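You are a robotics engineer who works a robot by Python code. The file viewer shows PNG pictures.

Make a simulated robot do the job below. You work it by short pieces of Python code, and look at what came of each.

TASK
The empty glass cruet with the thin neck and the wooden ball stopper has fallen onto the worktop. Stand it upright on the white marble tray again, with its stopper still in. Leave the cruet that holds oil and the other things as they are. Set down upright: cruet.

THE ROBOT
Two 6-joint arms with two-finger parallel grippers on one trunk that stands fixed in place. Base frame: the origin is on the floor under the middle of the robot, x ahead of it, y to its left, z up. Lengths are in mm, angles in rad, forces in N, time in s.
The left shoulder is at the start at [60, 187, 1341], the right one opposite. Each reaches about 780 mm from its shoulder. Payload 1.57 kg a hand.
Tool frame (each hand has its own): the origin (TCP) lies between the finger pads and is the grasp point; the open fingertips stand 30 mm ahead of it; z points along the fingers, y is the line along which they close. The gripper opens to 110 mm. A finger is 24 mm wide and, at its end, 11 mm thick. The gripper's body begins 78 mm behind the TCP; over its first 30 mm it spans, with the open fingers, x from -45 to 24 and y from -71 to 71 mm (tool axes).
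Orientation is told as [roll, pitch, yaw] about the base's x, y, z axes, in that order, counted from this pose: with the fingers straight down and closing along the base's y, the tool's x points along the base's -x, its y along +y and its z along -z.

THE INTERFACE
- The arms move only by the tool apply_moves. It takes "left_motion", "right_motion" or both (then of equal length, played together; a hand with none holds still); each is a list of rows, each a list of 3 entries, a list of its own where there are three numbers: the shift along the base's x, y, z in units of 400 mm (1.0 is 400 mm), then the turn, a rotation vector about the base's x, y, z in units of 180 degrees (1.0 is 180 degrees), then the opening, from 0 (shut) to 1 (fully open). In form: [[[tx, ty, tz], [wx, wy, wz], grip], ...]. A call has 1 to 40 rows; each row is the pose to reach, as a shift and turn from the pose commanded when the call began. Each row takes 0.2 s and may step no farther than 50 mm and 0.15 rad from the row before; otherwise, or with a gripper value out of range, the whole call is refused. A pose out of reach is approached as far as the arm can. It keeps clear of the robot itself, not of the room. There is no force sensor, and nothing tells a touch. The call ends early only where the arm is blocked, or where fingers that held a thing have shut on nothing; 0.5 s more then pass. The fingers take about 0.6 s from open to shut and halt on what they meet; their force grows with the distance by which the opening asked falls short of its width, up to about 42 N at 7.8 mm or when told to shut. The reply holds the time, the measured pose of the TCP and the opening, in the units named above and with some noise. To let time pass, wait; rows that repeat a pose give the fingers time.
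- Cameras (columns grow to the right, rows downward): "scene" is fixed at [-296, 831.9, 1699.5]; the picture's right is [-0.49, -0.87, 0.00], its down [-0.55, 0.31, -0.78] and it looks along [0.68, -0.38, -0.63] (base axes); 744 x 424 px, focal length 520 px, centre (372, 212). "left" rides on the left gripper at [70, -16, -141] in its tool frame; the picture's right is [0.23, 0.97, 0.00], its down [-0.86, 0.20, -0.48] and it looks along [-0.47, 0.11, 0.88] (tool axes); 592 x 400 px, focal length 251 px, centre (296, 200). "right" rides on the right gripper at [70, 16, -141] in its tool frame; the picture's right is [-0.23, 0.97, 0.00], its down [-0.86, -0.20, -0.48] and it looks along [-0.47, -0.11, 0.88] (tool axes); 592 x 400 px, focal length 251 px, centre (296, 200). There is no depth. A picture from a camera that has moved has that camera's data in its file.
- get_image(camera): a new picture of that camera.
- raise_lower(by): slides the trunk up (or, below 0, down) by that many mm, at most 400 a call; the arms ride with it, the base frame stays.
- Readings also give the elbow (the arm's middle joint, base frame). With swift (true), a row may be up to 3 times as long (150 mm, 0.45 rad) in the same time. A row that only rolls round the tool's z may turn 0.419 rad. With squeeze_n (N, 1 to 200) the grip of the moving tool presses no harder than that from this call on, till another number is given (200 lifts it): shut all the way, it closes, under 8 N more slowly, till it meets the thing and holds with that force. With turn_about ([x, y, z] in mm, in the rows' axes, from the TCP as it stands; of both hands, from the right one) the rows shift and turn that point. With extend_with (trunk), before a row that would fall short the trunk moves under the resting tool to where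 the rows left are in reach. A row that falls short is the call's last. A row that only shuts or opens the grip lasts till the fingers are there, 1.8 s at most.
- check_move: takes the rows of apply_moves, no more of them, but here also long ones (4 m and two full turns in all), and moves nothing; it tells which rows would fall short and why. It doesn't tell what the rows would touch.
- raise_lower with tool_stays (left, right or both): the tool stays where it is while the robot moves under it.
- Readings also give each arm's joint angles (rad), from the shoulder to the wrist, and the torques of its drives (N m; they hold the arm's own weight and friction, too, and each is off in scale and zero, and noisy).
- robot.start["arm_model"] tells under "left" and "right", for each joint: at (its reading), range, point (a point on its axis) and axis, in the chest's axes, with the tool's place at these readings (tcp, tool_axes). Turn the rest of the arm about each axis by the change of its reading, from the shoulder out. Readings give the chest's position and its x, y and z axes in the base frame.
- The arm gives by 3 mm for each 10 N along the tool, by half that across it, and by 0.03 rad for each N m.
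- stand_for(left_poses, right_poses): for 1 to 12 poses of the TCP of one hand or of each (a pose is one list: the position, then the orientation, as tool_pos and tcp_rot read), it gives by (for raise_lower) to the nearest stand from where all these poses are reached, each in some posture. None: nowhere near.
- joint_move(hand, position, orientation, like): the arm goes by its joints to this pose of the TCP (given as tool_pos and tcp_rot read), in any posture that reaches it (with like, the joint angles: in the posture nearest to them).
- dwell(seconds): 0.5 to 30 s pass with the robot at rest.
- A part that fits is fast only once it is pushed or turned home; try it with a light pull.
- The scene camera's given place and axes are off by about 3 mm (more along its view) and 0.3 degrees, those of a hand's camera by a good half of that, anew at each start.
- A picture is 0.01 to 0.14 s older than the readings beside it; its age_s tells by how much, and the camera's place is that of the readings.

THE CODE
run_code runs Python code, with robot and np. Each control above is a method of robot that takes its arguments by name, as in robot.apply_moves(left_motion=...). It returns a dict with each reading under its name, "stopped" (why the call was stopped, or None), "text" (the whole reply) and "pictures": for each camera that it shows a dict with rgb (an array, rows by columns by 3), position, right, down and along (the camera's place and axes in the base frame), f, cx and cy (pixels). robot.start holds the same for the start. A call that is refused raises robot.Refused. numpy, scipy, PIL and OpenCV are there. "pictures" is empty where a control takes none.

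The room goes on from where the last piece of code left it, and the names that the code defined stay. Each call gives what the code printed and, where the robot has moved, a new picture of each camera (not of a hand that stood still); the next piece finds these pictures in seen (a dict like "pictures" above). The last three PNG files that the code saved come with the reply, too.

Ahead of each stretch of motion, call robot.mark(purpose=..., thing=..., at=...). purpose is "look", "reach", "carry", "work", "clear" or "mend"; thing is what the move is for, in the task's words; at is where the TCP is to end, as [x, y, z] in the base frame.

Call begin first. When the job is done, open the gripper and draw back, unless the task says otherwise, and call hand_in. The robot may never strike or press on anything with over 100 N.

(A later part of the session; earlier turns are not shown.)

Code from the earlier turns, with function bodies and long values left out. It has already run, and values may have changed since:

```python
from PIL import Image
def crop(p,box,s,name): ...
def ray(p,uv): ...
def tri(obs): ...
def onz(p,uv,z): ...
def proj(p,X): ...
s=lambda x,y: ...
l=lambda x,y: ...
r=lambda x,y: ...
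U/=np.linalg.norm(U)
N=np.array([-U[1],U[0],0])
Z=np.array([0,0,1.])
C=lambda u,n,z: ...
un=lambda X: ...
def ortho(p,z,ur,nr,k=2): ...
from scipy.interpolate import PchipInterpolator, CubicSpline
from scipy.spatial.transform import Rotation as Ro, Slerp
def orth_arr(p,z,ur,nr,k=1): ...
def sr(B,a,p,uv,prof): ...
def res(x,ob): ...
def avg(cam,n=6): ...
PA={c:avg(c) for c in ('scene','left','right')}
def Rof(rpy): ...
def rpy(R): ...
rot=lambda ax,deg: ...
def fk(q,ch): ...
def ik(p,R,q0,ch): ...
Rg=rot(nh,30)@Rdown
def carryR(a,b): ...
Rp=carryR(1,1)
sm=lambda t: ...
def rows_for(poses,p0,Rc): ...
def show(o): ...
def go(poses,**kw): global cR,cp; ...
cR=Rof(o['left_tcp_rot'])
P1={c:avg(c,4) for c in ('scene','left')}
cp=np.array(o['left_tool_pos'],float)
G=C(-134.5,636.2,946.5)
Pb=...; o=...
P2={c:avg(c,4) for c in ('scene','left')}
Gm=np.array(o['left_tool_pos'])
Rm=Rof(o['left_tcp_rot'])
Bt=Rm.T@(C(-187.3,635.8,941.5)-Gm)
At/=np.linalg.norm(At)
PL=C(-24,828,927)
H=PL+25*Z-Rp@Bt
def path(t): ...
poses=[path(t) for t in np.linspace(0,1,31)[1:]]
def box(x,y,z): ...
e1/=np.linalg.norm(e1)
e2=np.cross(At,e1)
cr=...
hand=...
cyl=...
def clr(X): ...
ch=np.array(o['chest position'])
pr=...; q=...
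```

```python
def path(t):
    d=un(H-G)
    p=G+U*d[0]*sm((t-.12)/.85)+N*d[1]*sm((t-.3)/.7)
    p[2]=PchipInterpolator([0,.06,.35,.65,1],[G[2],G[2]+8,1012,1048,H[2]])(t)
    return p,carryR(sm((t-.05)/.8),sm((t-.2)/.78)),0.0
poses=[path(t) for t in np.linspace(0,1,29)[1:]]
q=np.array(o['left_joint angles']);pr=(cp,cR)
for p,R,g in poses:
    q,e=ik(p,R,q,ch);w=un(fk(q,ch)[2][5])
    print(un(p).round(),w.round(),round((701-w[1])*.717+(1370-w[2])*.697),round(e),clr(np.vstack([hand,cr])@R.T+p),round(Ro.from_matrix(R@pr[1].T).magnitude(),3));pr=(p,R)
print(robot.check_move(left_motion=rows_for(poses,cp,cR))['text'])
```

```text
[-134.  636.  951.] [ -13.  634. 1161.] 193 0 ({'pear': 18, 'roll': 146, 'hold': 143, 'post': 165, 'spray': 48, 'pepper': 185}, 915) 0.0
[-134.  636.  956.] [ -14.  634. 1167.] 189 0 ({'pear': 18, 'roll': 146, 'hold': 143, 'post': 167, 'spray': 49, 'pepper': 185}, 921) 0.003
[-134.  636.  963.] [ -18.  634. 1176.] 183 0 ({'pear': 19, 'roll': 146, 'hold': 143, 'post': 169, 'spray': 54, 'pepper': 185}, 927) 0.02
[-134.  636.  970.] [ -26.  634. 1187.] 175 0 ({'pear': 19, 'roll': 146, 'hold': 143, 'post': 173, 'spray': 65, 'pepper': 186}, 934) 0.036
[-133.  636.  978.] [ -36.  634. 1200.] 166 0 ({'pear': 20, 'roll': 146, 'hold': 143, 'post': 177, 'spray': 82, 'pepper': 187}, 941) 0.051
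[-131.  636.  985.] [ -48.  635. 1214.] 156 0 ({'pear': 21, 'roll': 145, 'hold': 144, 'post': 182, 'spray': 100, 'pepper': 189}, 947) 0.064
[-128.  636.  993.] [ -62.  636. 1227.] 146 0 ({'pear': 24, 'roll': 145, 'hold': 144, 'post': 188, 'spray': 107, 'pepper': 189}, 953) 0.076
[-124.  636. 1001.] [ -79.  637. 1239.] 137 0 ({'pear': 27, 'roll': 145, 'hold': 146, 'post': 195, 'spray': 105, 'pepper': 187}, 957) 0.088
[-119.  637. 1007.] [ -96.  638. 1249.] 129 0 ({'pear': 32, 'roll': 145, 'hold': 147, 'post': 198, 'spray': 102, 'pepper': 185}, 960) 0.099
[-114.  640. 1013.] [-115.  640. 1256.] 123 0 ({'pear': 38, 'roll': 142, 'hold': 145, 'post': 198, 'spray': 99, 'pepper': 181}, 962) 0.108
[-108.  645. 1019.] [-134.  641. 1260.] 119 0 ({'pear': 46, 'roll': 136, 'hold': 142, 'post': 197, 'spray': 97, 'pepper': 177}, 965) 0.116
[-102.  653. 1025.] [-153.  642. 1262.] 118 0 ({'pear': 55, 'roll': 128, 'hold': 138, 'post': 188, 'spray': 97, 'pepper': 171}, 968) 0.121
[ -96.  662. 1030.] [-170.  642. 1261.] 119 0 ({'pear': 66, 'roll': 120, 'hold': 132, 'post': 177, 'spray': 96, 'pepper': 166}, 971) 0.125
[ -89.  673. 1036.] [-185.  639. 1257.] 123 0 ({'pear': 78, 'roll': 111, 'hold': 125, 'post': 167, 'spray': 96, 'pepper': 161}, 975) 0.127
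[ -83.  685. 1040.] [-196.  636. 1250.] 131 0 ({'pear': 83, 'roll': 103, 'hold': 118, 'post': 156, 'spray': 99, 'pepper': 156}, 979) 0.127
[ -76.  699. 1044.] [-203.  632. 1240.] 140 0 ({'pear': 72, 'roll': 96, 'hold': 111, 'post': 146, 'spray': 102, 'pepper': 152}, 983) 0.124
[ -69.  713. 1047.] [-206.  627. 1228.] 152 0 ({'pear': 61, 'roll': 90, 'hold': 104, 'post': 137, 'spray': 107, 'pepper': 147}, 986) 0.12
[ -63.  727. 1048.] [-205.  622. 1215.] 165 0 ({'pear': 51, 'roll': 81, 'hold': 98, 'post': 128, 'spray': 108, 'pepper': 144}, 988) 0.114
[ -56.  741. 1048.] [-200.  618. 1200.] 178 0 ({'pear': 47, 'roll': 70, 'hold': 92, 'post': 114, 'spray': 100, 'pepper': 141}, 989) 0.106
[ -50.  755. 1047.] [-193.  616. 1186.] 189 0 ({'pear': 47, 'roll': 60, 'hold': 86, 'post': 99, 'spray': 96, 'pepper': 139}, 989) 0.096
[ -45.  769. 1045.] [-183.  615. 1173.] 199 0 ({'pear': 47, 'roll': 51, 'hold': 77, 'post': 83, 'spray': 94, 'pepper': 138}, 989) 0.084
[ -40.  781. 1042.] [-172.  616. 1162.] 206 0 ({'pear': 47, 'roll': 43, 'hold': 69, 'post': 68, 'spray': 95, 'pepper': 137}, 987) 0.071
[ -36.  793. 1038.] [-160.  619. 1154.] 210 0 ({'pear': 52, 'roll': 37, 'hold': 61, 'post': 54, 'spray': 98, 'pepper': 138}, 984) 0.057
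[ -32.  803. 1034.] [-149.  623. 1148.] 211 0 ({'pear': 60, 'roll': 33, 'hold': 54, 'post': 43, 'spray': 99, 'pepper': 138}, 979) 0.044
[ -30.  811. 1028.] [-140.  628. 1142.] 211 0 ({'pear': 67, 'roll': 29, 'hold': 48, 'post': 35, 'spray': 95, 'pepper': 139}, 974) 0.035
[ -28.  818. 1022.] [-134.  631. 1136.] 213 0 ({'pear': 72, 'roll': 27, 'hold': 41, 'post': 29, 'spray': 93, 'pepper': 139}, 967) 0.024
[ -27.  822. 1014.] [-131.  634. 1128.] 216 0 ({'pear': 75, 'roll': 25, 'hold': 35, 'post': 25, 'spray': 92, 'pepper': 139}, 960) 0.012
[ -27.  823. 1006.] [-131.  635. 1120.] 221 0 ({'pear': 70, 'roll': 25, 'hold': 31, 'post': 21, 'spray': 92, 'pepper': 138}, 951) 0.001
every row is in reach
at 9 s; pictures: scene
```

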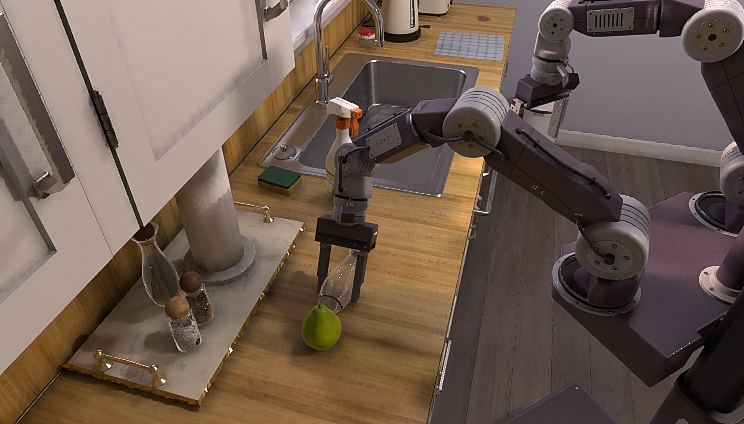

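```python
robot.mark(purpose='carry',thing='empty glass cruet',at=[float(v) for v in H-25*Z])
o=go(poses)
P3={c:avg(c,4) for c in ('scene','left')}
crop(P3['left'],(180,60,430,270),5,'a.png')
crop(P3['scene'],(200,110,380,300),7,'b.png')
```

```text
stopped stopped in row 9 (left hand): the held thing left the tool; the commanded pose is now the measured one t 11.6 tcp(un) [-119.37  636.28  998.6 ] rot [0.004, 0.182, -0.76] w 36.3
 q [0.763, 0.754, 0.0, 1.299, -0.202, 1.1, -1.429] tq [0.02, -12.88, 0.46, -4.09, -0.19, 0.15, -0.08] chest [2.1, 1.9, 1141.3]
 err [-196.99  -67.7    -7.09] [ 17.99  73.23 -51.26]
at 14 s; pictures: scene, left, a.png, b.png
```

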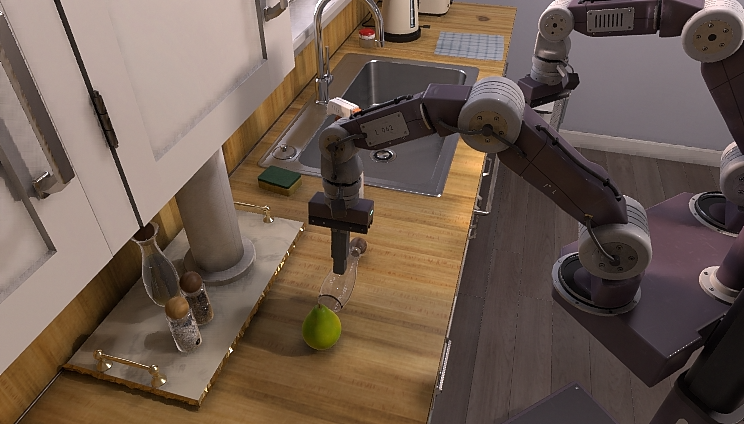

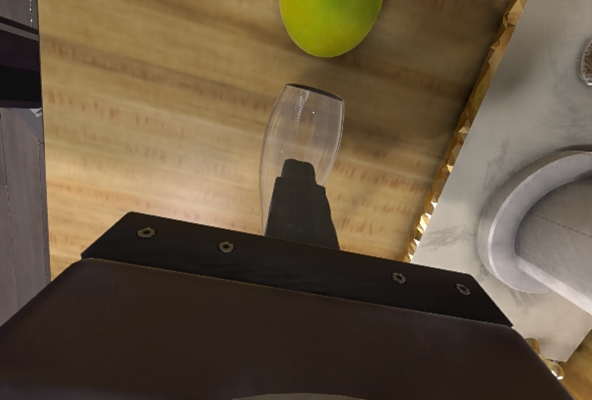

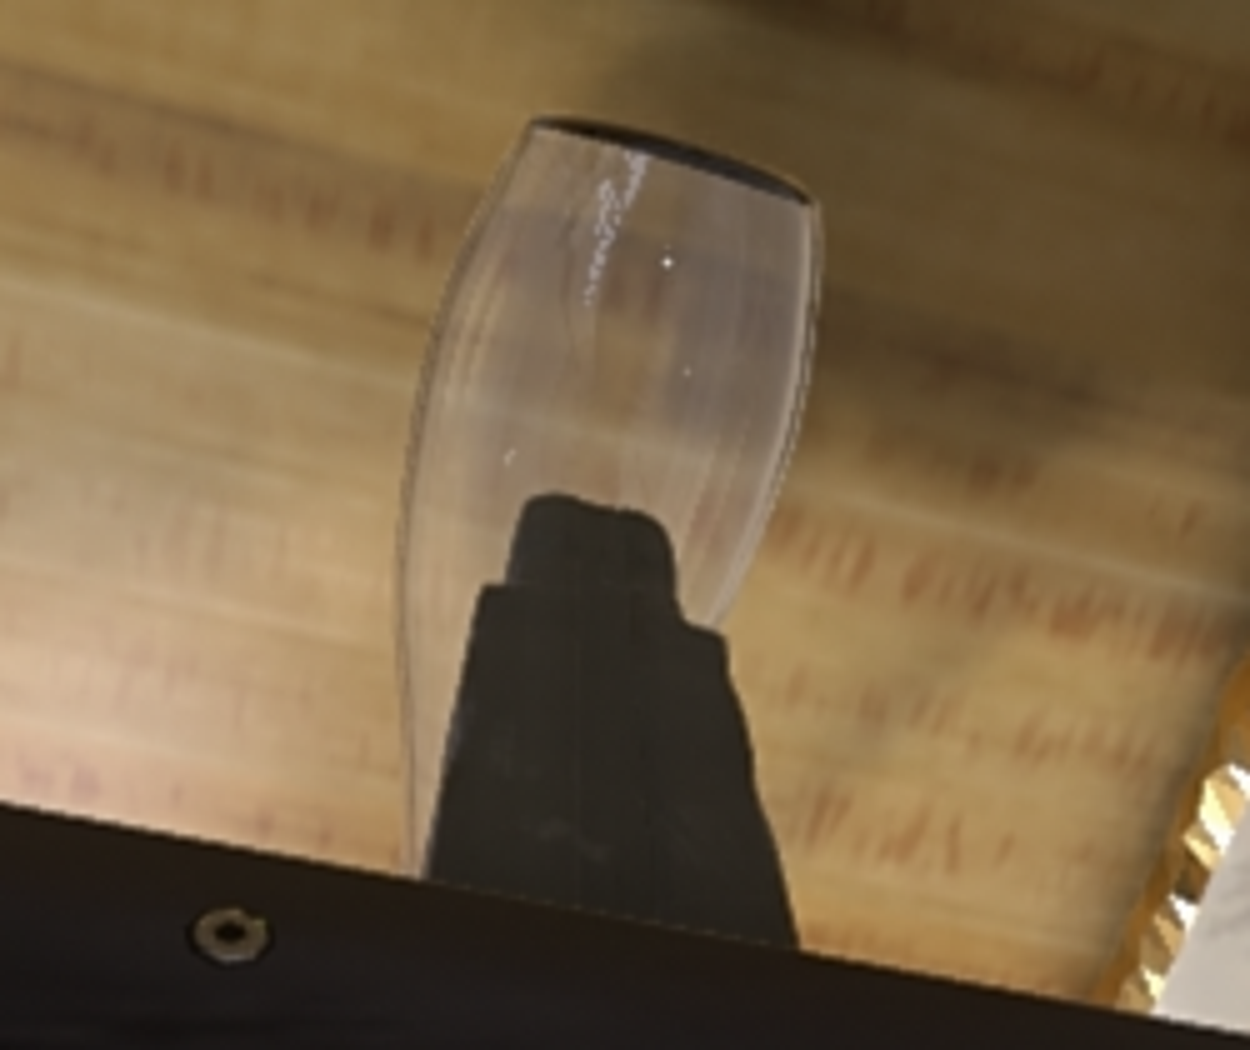

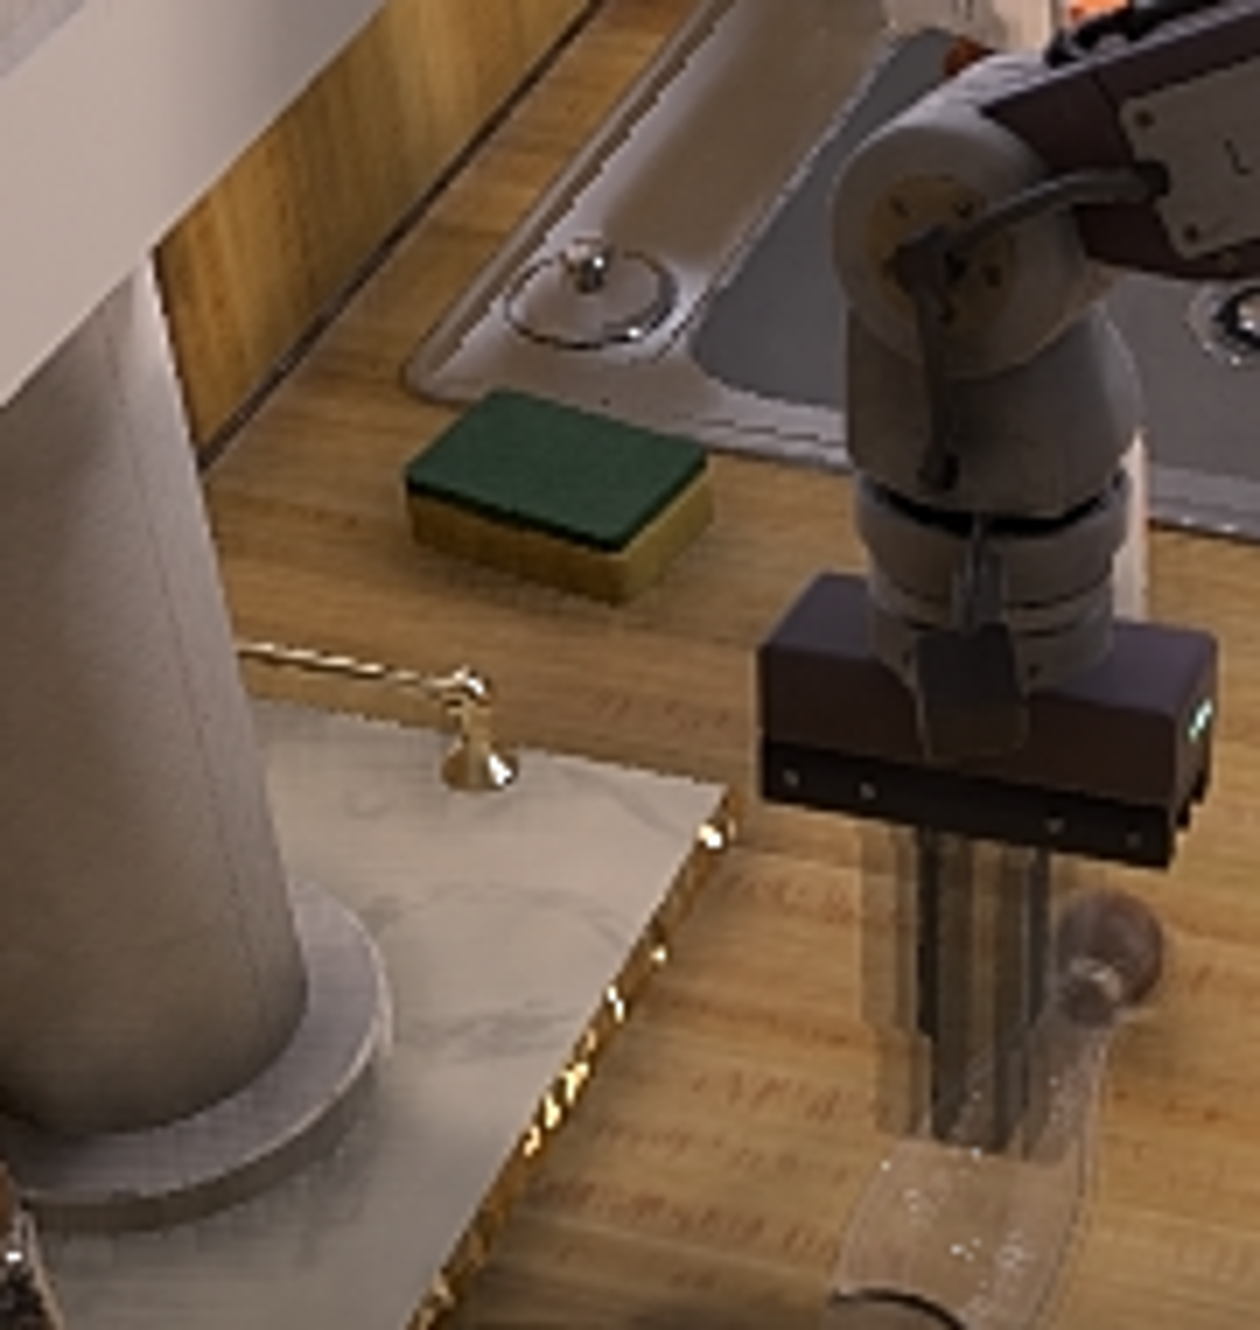

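```python
print(o['text'])
ostop=o
P3={c:avg(c,4) for c in ('scene','left')}
g=robot.get_image(camera='right');print(g['text'])
ims=[Image.fromarray(p['rgb'].astype(np.uint8)).crop((290,200,390,360)).resize((500,800),Image.BICUBIC) for p in (PA['scene'],P2['scene'],ostop['pictures']['scene'],P3['scene'])]
W=Image.new('RGB',(2000,800));[W.paste(im,(500*i,0)) for i,im in enumerate(ims)];W.save('a.png')
ims=[Image.fromarray(p['rgb'].astype(np.uint8)).crop((215,30,381,270)).resize((498,720),Image.BICUBIC) for p in (Pb['left'],P2['left'],ostop['pictures']['left'],P3['left'])]
W=Image.new('RGB',(2000,720));[W.paste(im,(500*i,0)) for i,im in enumerate(ims)];W.save('b.png')
ims=[ortho(p,940,(-220,30),(590,685),5) for p in (P2['left'],P3['left'],P3['scene'])]
W=Image.new('RGB',(1250,475*3));[W.paste(im,(0,475*i)) for i,im in enumerate(ims)];W.save('c.png')
```

```text
time: 11.6
left_tool_pos: [362.9, 536.1, 998.6]
left_tcp_rot: [0.004, 0.182, -0.76]
left_width: 36.3
left_joint angles: [0.763, 0.754, 0.0, 1.299, -0.202, 1.1, -1.429]
left_joint torques: [0.02, -12.88, 0.46, -4.09, -0.19, 0.15, -0.08]
left_elbow: [220.8, 340.2, 1327.9]
right_tool_pos: [405.5, 33.4, 1113.6]
right_tcp_rot: [-0.001, 0.002, 0.0]
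right_width: 110.0
right_joint angles: [-0.567, 0.459, 0.0, 1.346, 0.0, 1.339, 0.567]
right_joint torques: [-0.31, -6.86, 0.21, -4.97, -0.1, 0.01, 0.0]
right_elbow: [191.4, -102.0, 1383.8]
left joints allow a turn about the tool's z of: [1.571, -4.363]
trunk travel left (down, up): [-669.0, 321.0]
chest position: [2.1, 1.9, 1141.3]
chest axes: [[1.0, 0.0, -0.0013], [0.0, 1.0, -0.0015], [0.0013, 0.0015, 1.0]]
stopped in row 9 (left hand): the held thing left the tool; the commanded pose is now the measured one
taken
Traceback (most recent call last):
  File "code13", line 6, in <module>
    ims=[Image.fromarray(p['rgb'].astype(np.uint8)).crop((290,200,390,360)).resize((500,800),Image.BICUBIC) for p in (PA['scene'],P2['scene'],ostop['pictures']['scene'],P3['scene'])]
                                                                                                                                              ~~~~~~~~~~~~~~~~~^^^^^^^^^
KeyError: 'scene'
at 14 s; pictures: none, as the robot has not moved
```

```python
print(ostop['pictures'].keys(),Pb.keys())
ims=[Image.fromarray(p['rgb'].astype(np.uint8)).crop((290,200,390,360)).resize((600,960),Image.BICUBIC) for p in (PA['scene'],P2['scene'],P3['scene'])]
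W=Image.new('RGB',(1800,960));[W.paste(im,(600*i,0)) for i,im in enumerate(ims)];W.save('a.png')
L=[d['left'] for d in (Pb,P2,ostop['pictures'],P3) if 'left' in d]
ims=[Image.fromarray(p['rgb'].astype(np.uint8)).crop((215,30,381,270)).resize((498,720),Image.BICUBIC) for p in L]
W=Image.new('RGB',(500*len(L),720));[W.paste(im,(500*i,0)) for i,im in enumerate(ims)];W.save('b.png')
ims=[ortho(p,940,(-220,30),(590,685),5) for p in (P2['left'],P3['left'],P3['scene'])]
W=Image.new('RGB',(1250,475*3));[W.paste(im,(0,475*i)) for i,im in enumerate(ims)];W.save('c.png')
```

```text
dict_keys([]) dict_keys([])
at 14 s; pictures: a.png, b.png, c.png
```

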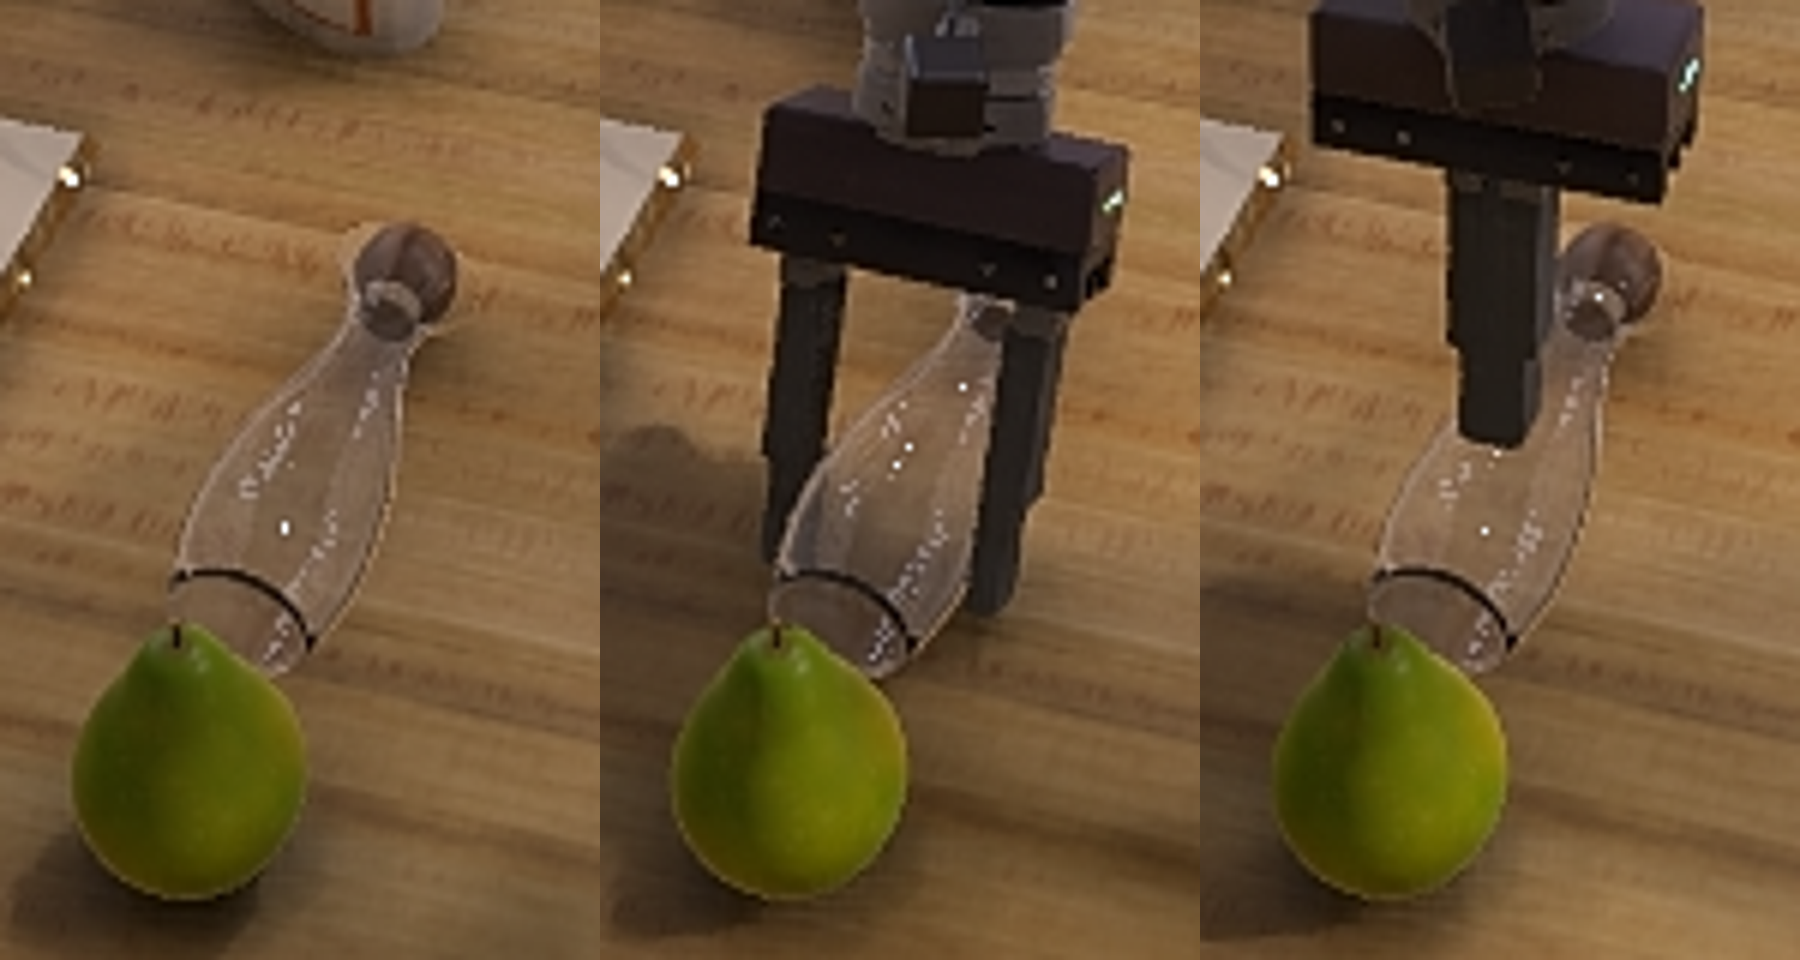

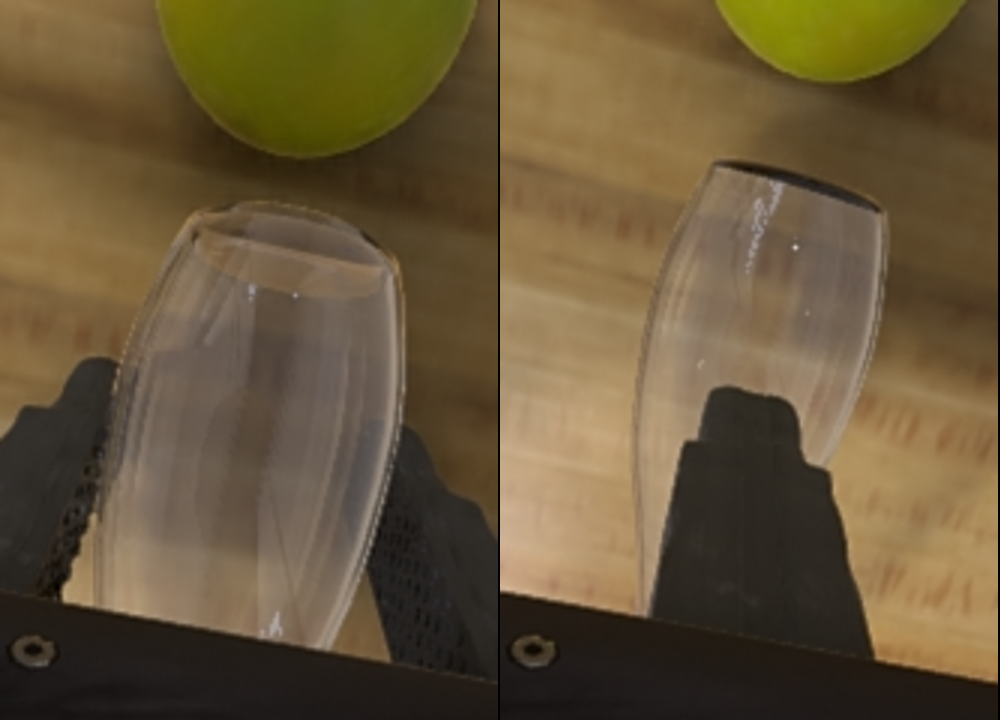

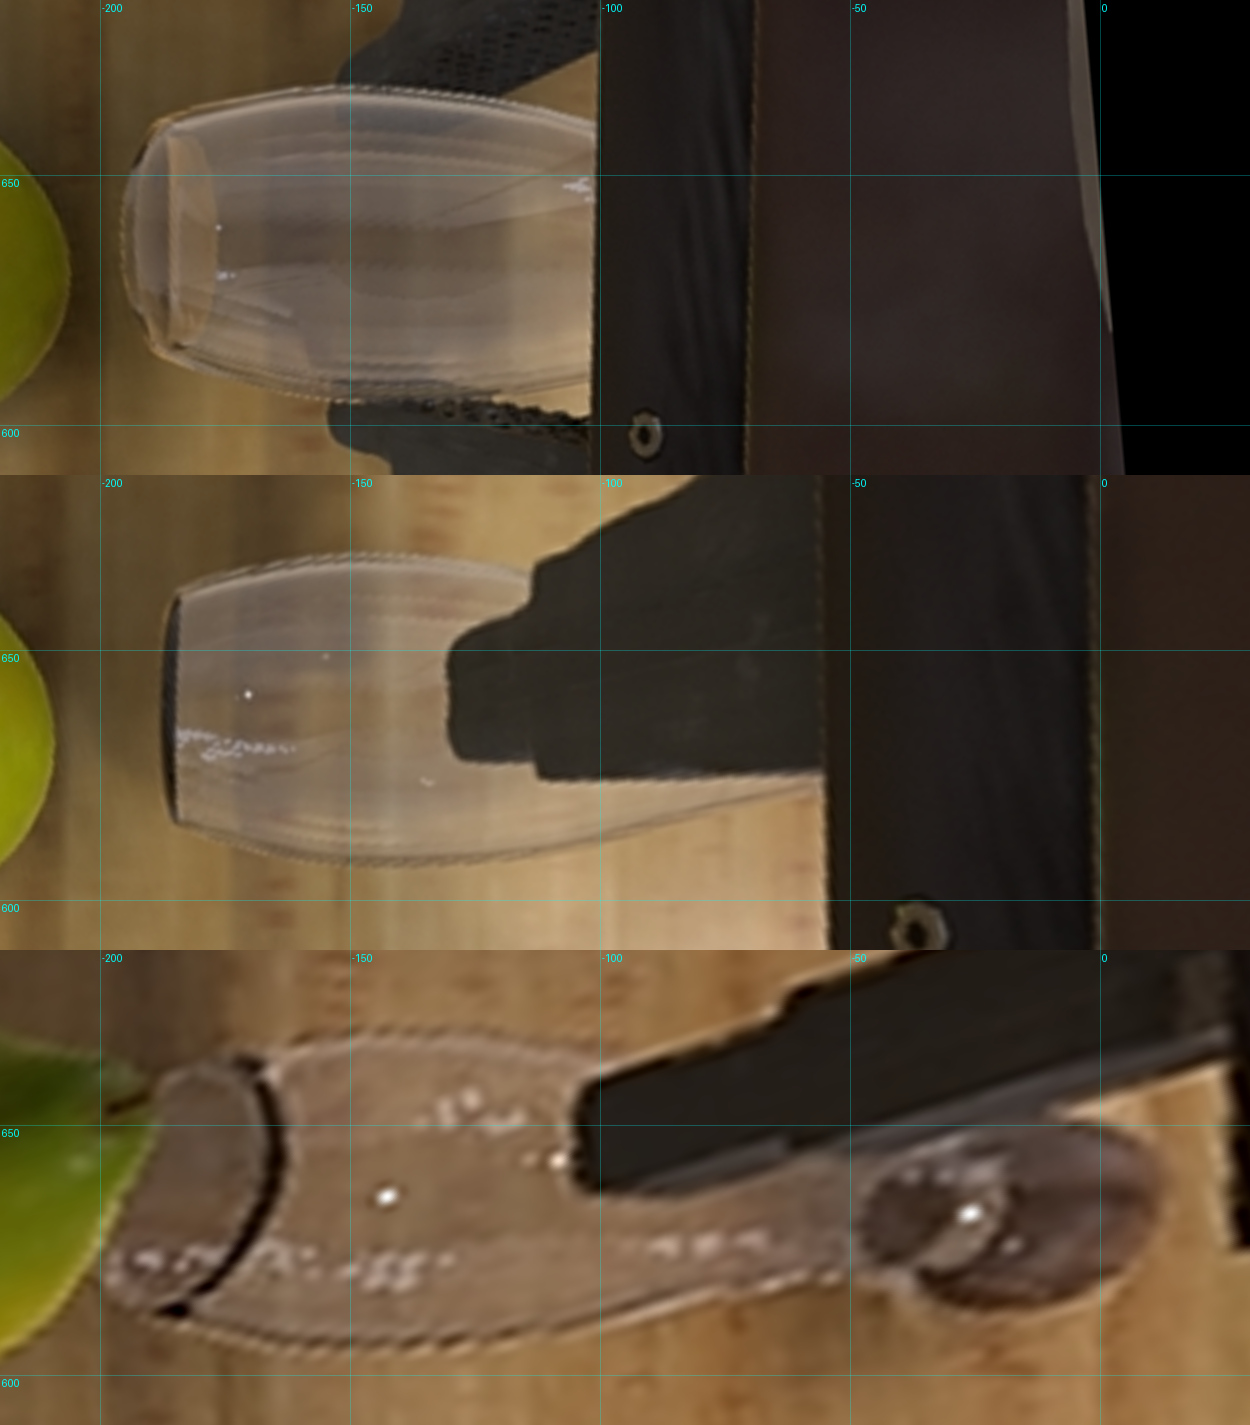

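```python
cp=np.array(o['left_tool_pos'],float);cR=Rof(o['left_tcp_rot'])
G=C(-133.5,636.8,945.5)
robot.mark(purpose='mend',thing='empty glass cruet',at=[float(v) for v in G])
sl=Slerp([0,1],Ro.from_matrix([cR,Rg]));p1=cp+2*Z
poses=[(cp+Z,cR,0.78),(p1,sl(.1).as_matrix(),0.78),(p1,sl(.25).as_matrix(),0.78)]
poses+=[(p1+(G-p1)*sm(t),sl(min(1,.25+t)).as_matrix(),0.78) for t in np.linspace(0,1,7)[1:]]
o=go(poses,squeeze_n=200)
if o['stopped'] is None and np.linalg.norm(np.array(o['left_tool_pos'])-G)<4:
    Pb={c:avg(c,1) for c in ('scene','left')}
    o=go([(G,Rg,0.0)]);og=o
    P4={c:avg(c,3) for c in ('scene','left')}
    ims=[ortho(p,940,(-220,30),(590,685),5) for p in (Pb['left'],P4['left'],P4['scene'])]
    W=Image.new('RGB',(1250,475*3));[W.paste(im,(0,475*i)) for i,im in enumerate(ims)];W.save('c.png')
```

```text
stopped None t 16.4 tcp(un) [-136.2   635.65  945.6 ] rot [-0.002, 0.522, -0.804] w 85.6
 q [0.627, 0.908, 0.0, 1.347, -0.606, 1.056, -1.079] tq [-0.03, -13.34, 0.48, -3.36, -0.56, 0.3, -0.01] chest [2.1, 1.9, 1141.3]
 err [-2.72  1.09  0.1 ] [-0.13  0.01 -0.29]
stopped None t 17.4 tcp(un) [-136.27  635.87  946.  ] rot [0.004, 0.526, -0.801] w 59.2
 q [0.625, 0.904, 0.0, 1.353, -0.613, 1.052, -1.072] tq [-0.27, -12.98, 0.52, -4.1, -0.6, 0.47, -0.04] chest [2.2, 2.0, 1141.3]
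 err [-2.62  1.29  0.5 ] [ 0.24 -0.05 -0.29]
at 17 s; pictures: scene, left, c.png
```

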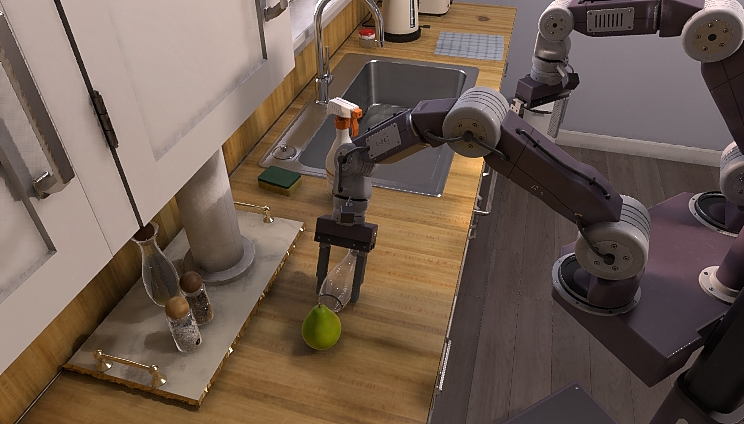

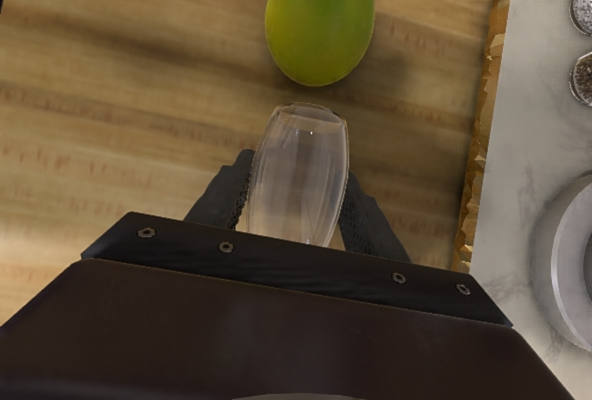

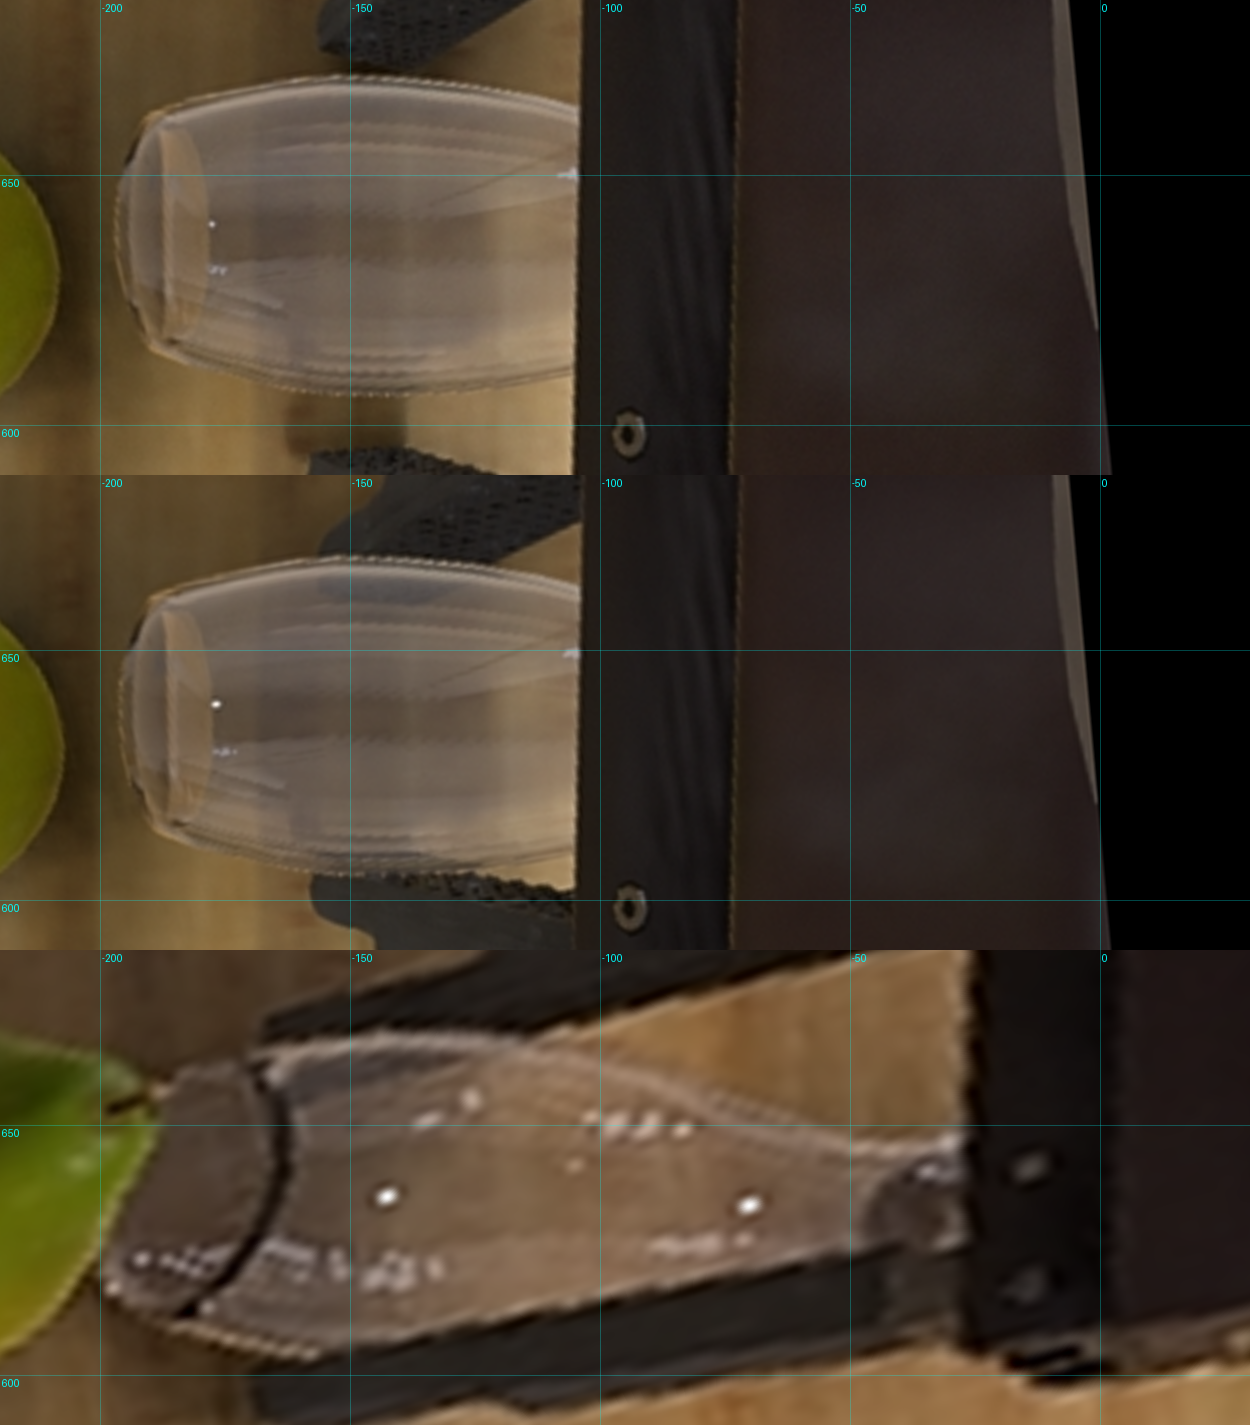

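```python
G1=G+15*Z
robot.mark(purpose='mend',thing='empty glass cruet',at=[float(v) for v in G1])
o=go([(G+Z*h,Rg,0.0) for h in (3,9,15)])
P5={c:avg(c,3) for c in ('scene','left')}
def cmp(ps,box,s,name):
    w,h=(box[2]-box[0])*s,(box[3]-box[1])*s
    W=Image.new('RGB',(w*len(ps),h))
    for i,p in enumerate(ps):W.paste(Image.fromarray(p['rgb'].astype(np.uint8)).crop(box).resize((w,h),Image.BICUBIC),(w*i,0))
    W.save(name)
cmp([P4['scene'],P5['scene']],(290,200,390,360),7,'a.png')
cmp([P4['left'],P5['left']],(215,50,381,270),5,'b.png')
```

```text
stopped None t 18.4 tcp(un) [-134.43  636.71  960.7 ] rot [0.003, 0.526, -0.801] w 59.2
 q [0.621, 0.878, 0.0, 1.339, -0.599, 1.087, -1.094] tq [0.15, -13.6, 0.34, -3.97, -0.73, 0.44, -0.05] chest [2.2, 2.0, 1141.3]
 err [-0.72  0.59  0.2 ] [ 0.2  -0.01 -0.27]
at 18 s; pictures: scene, left, a.png, b.png
```

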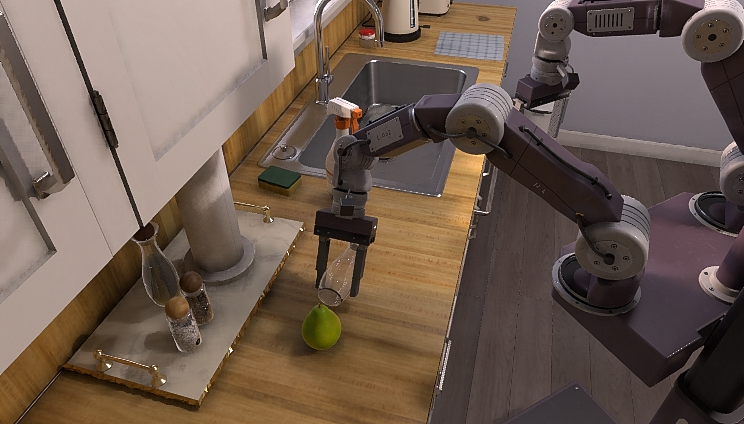

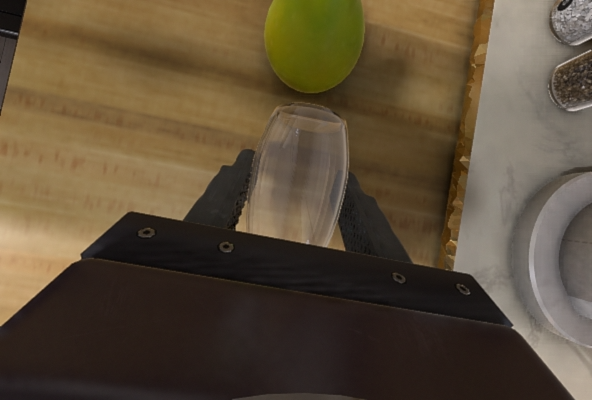

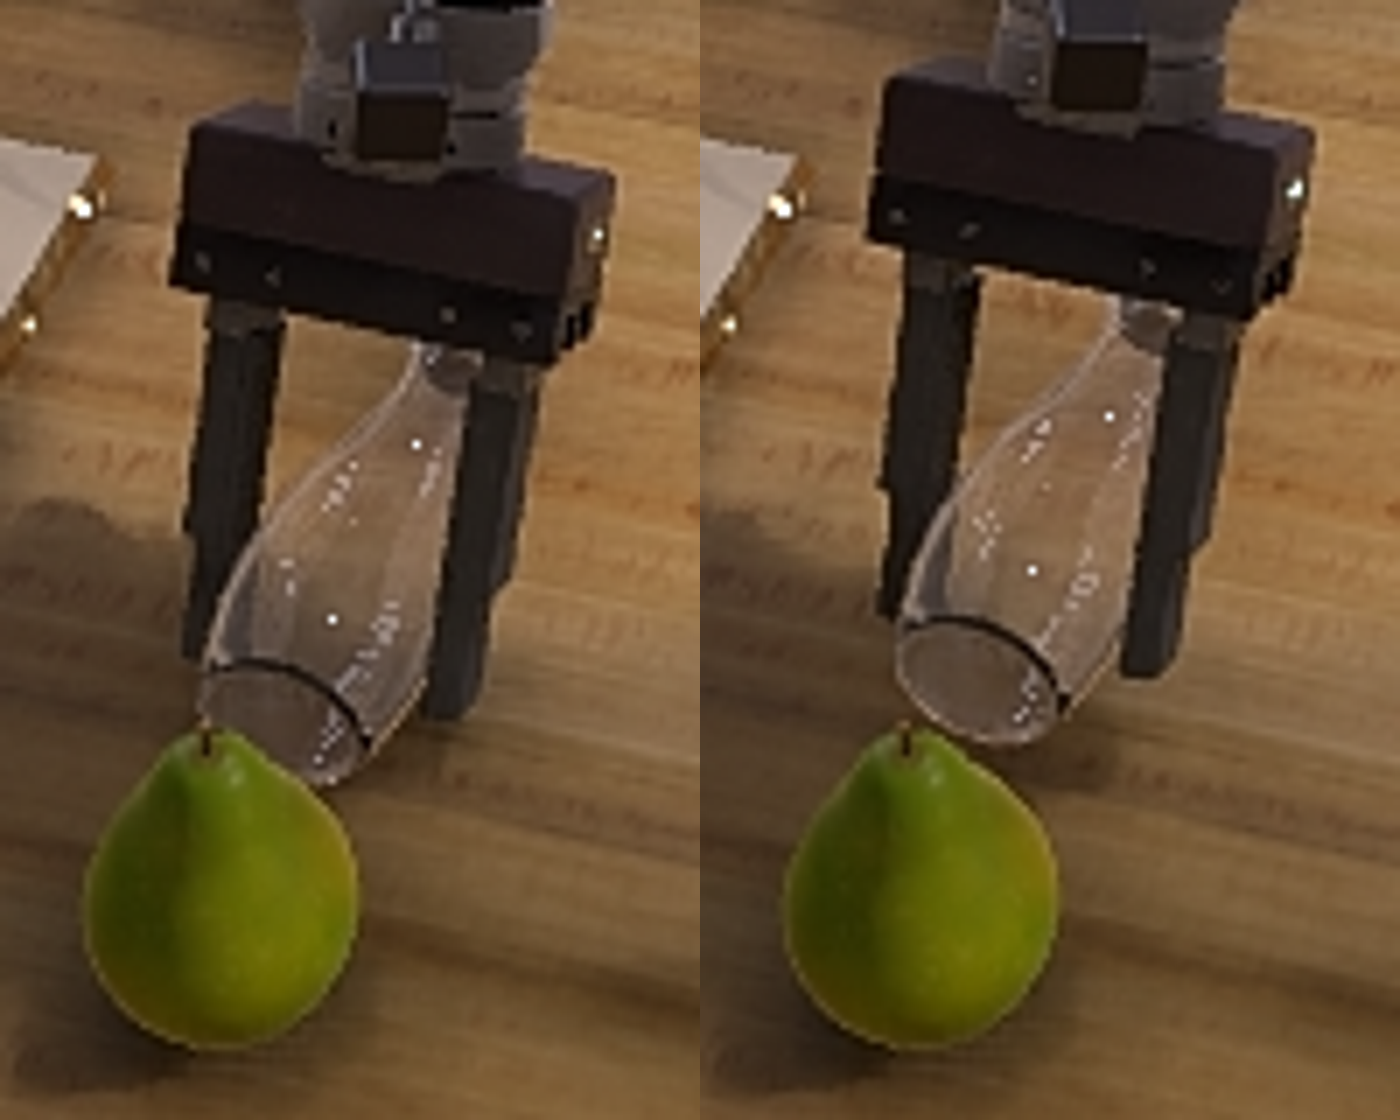

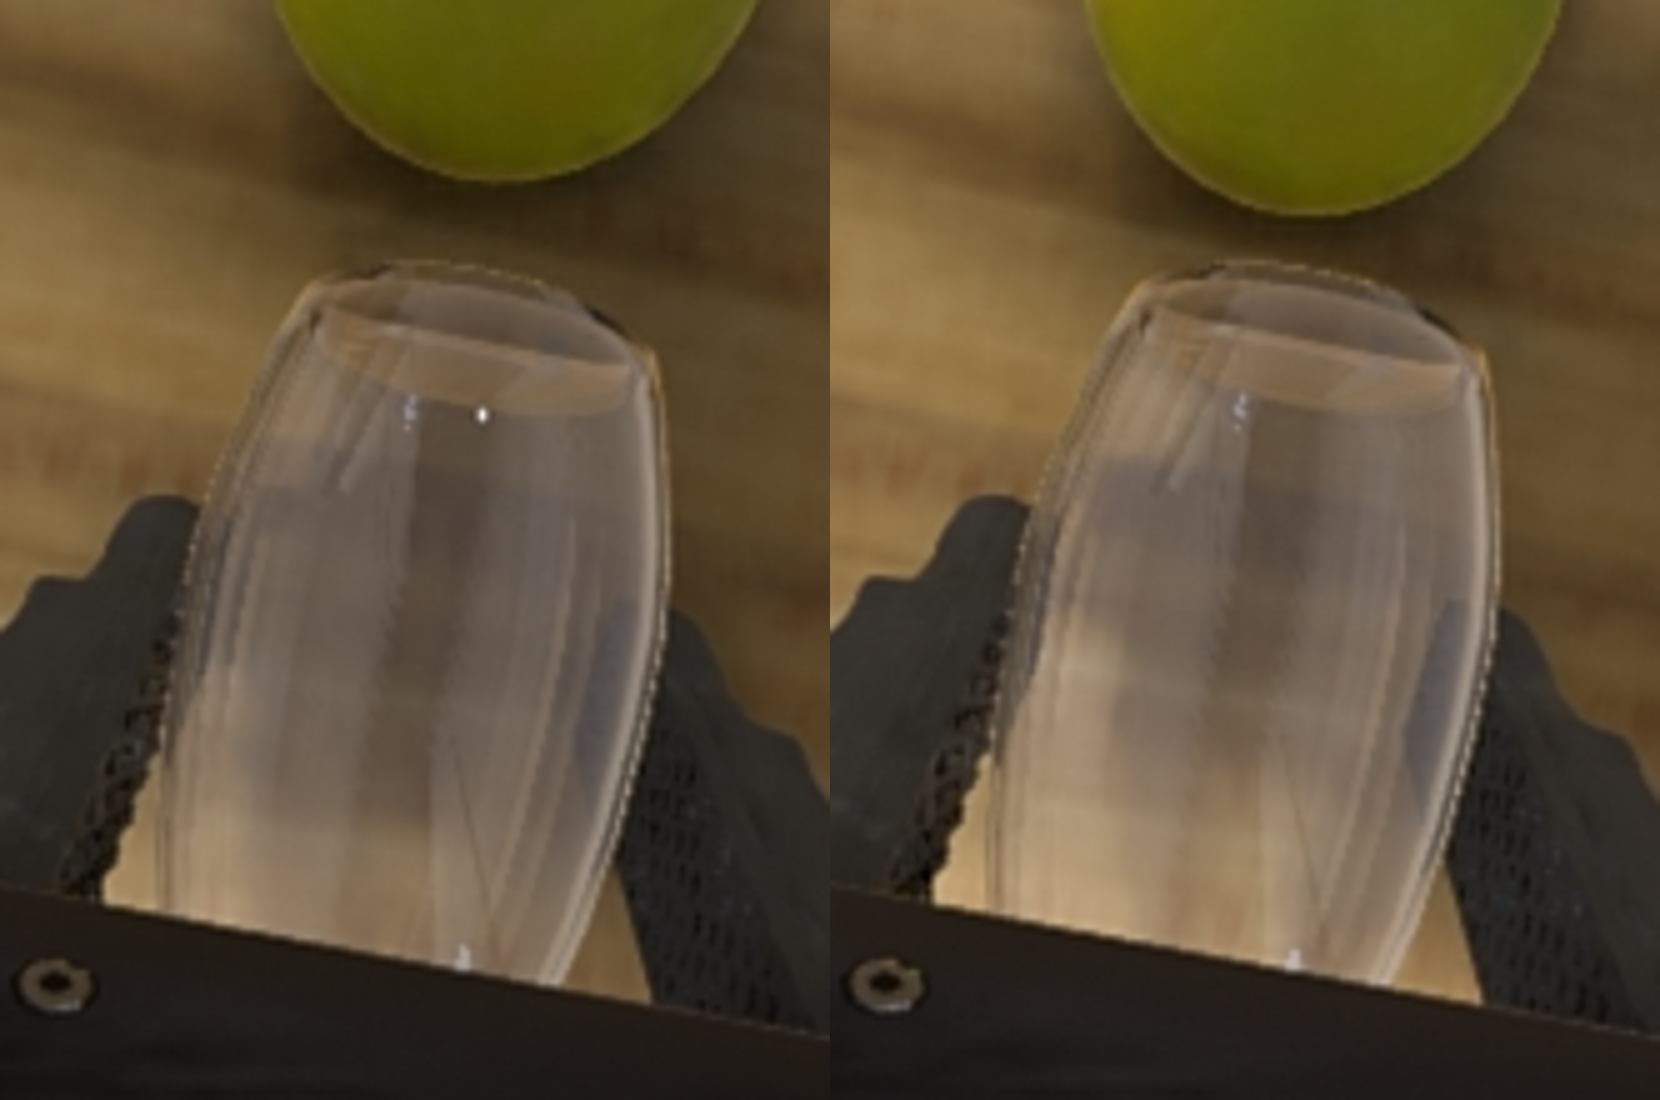

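```python
Gm=np.array(og['left_tool_pos']);Rm=Rof(og['left_tcp_rot'])
b0=C(-187.7,637.2,941.3)
Bt=Rm.T@(b0-Gm);At=Rm.T@(C(-14.6,633,936)-b0);At/=np.linalg.norm(At);print(Bt,At)
H=PL+22*Z-Rp@Bt
def path(t):
    d=un(H-G1)
    p=G1+U*d[0]*sm((t-.07)/.9)+N*d[1]*sm((t-.26)/.74)
    p[2]=PchipInterpolator([0,.04,.32,.63,1],[G1[2],G1[2]+4,1014,1048,H[2]])(t)
    return p,carryR(sm(t/.84),sm((t-.16)/.82)),0.0
poses=[path(t) for t in np.linspace(0,1,28)[1:]]
cl=[clr(np.vstack([hand,cr])@R.T+p)[0] for p,R,g in poses];mn={k:min(c[k] for c in cl) for k in cl[0]};print(mn)
ck=robot.check_move(left_motion=rows_for(poses,cp,cR))['text'];print(ck)
assert min(mn.values())>12 and 'every row' in ck
robot.mark(purpose='carry',thing='empty glass cruet',at=[float(v) for v in H-22*Z])
o=go(poses)
P6={c:avg(c,4) for c in ('scene','left')}
cmp([P5['left'],P6['left']],(215,50,381,270),5,'a.png')
crop(P6['scene'],(200,110,380,300),7,'b.png')
```

```text
[42.13  0.16 29.9 ] [-0.88 -0.   -0.48]
{'pear': 20, 'roll': 25, 'hold': 31, 'post': 21, 'spray': 50, 'pepper': 137}
every row is in reach
stopped None t 24.4 tcp(un) [-30.07 821.96 999.4 ] rot [-0.007, -1.083, 0.289] w 59.2
 q [0.887, 0.986, 0.0, 1.37, 1.923, 0.562, -2.293] tq [-0.23, -15.22, 0.29, -4.7, 0.53, 0.9, 0.03] chest [1.3, 1.8, 1141.3]
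 err [-2.26  1.99 -0.84] [-0.17 -0.1  -0.08]
at 24 s; pictures: scene, left, a.png, b.png
```

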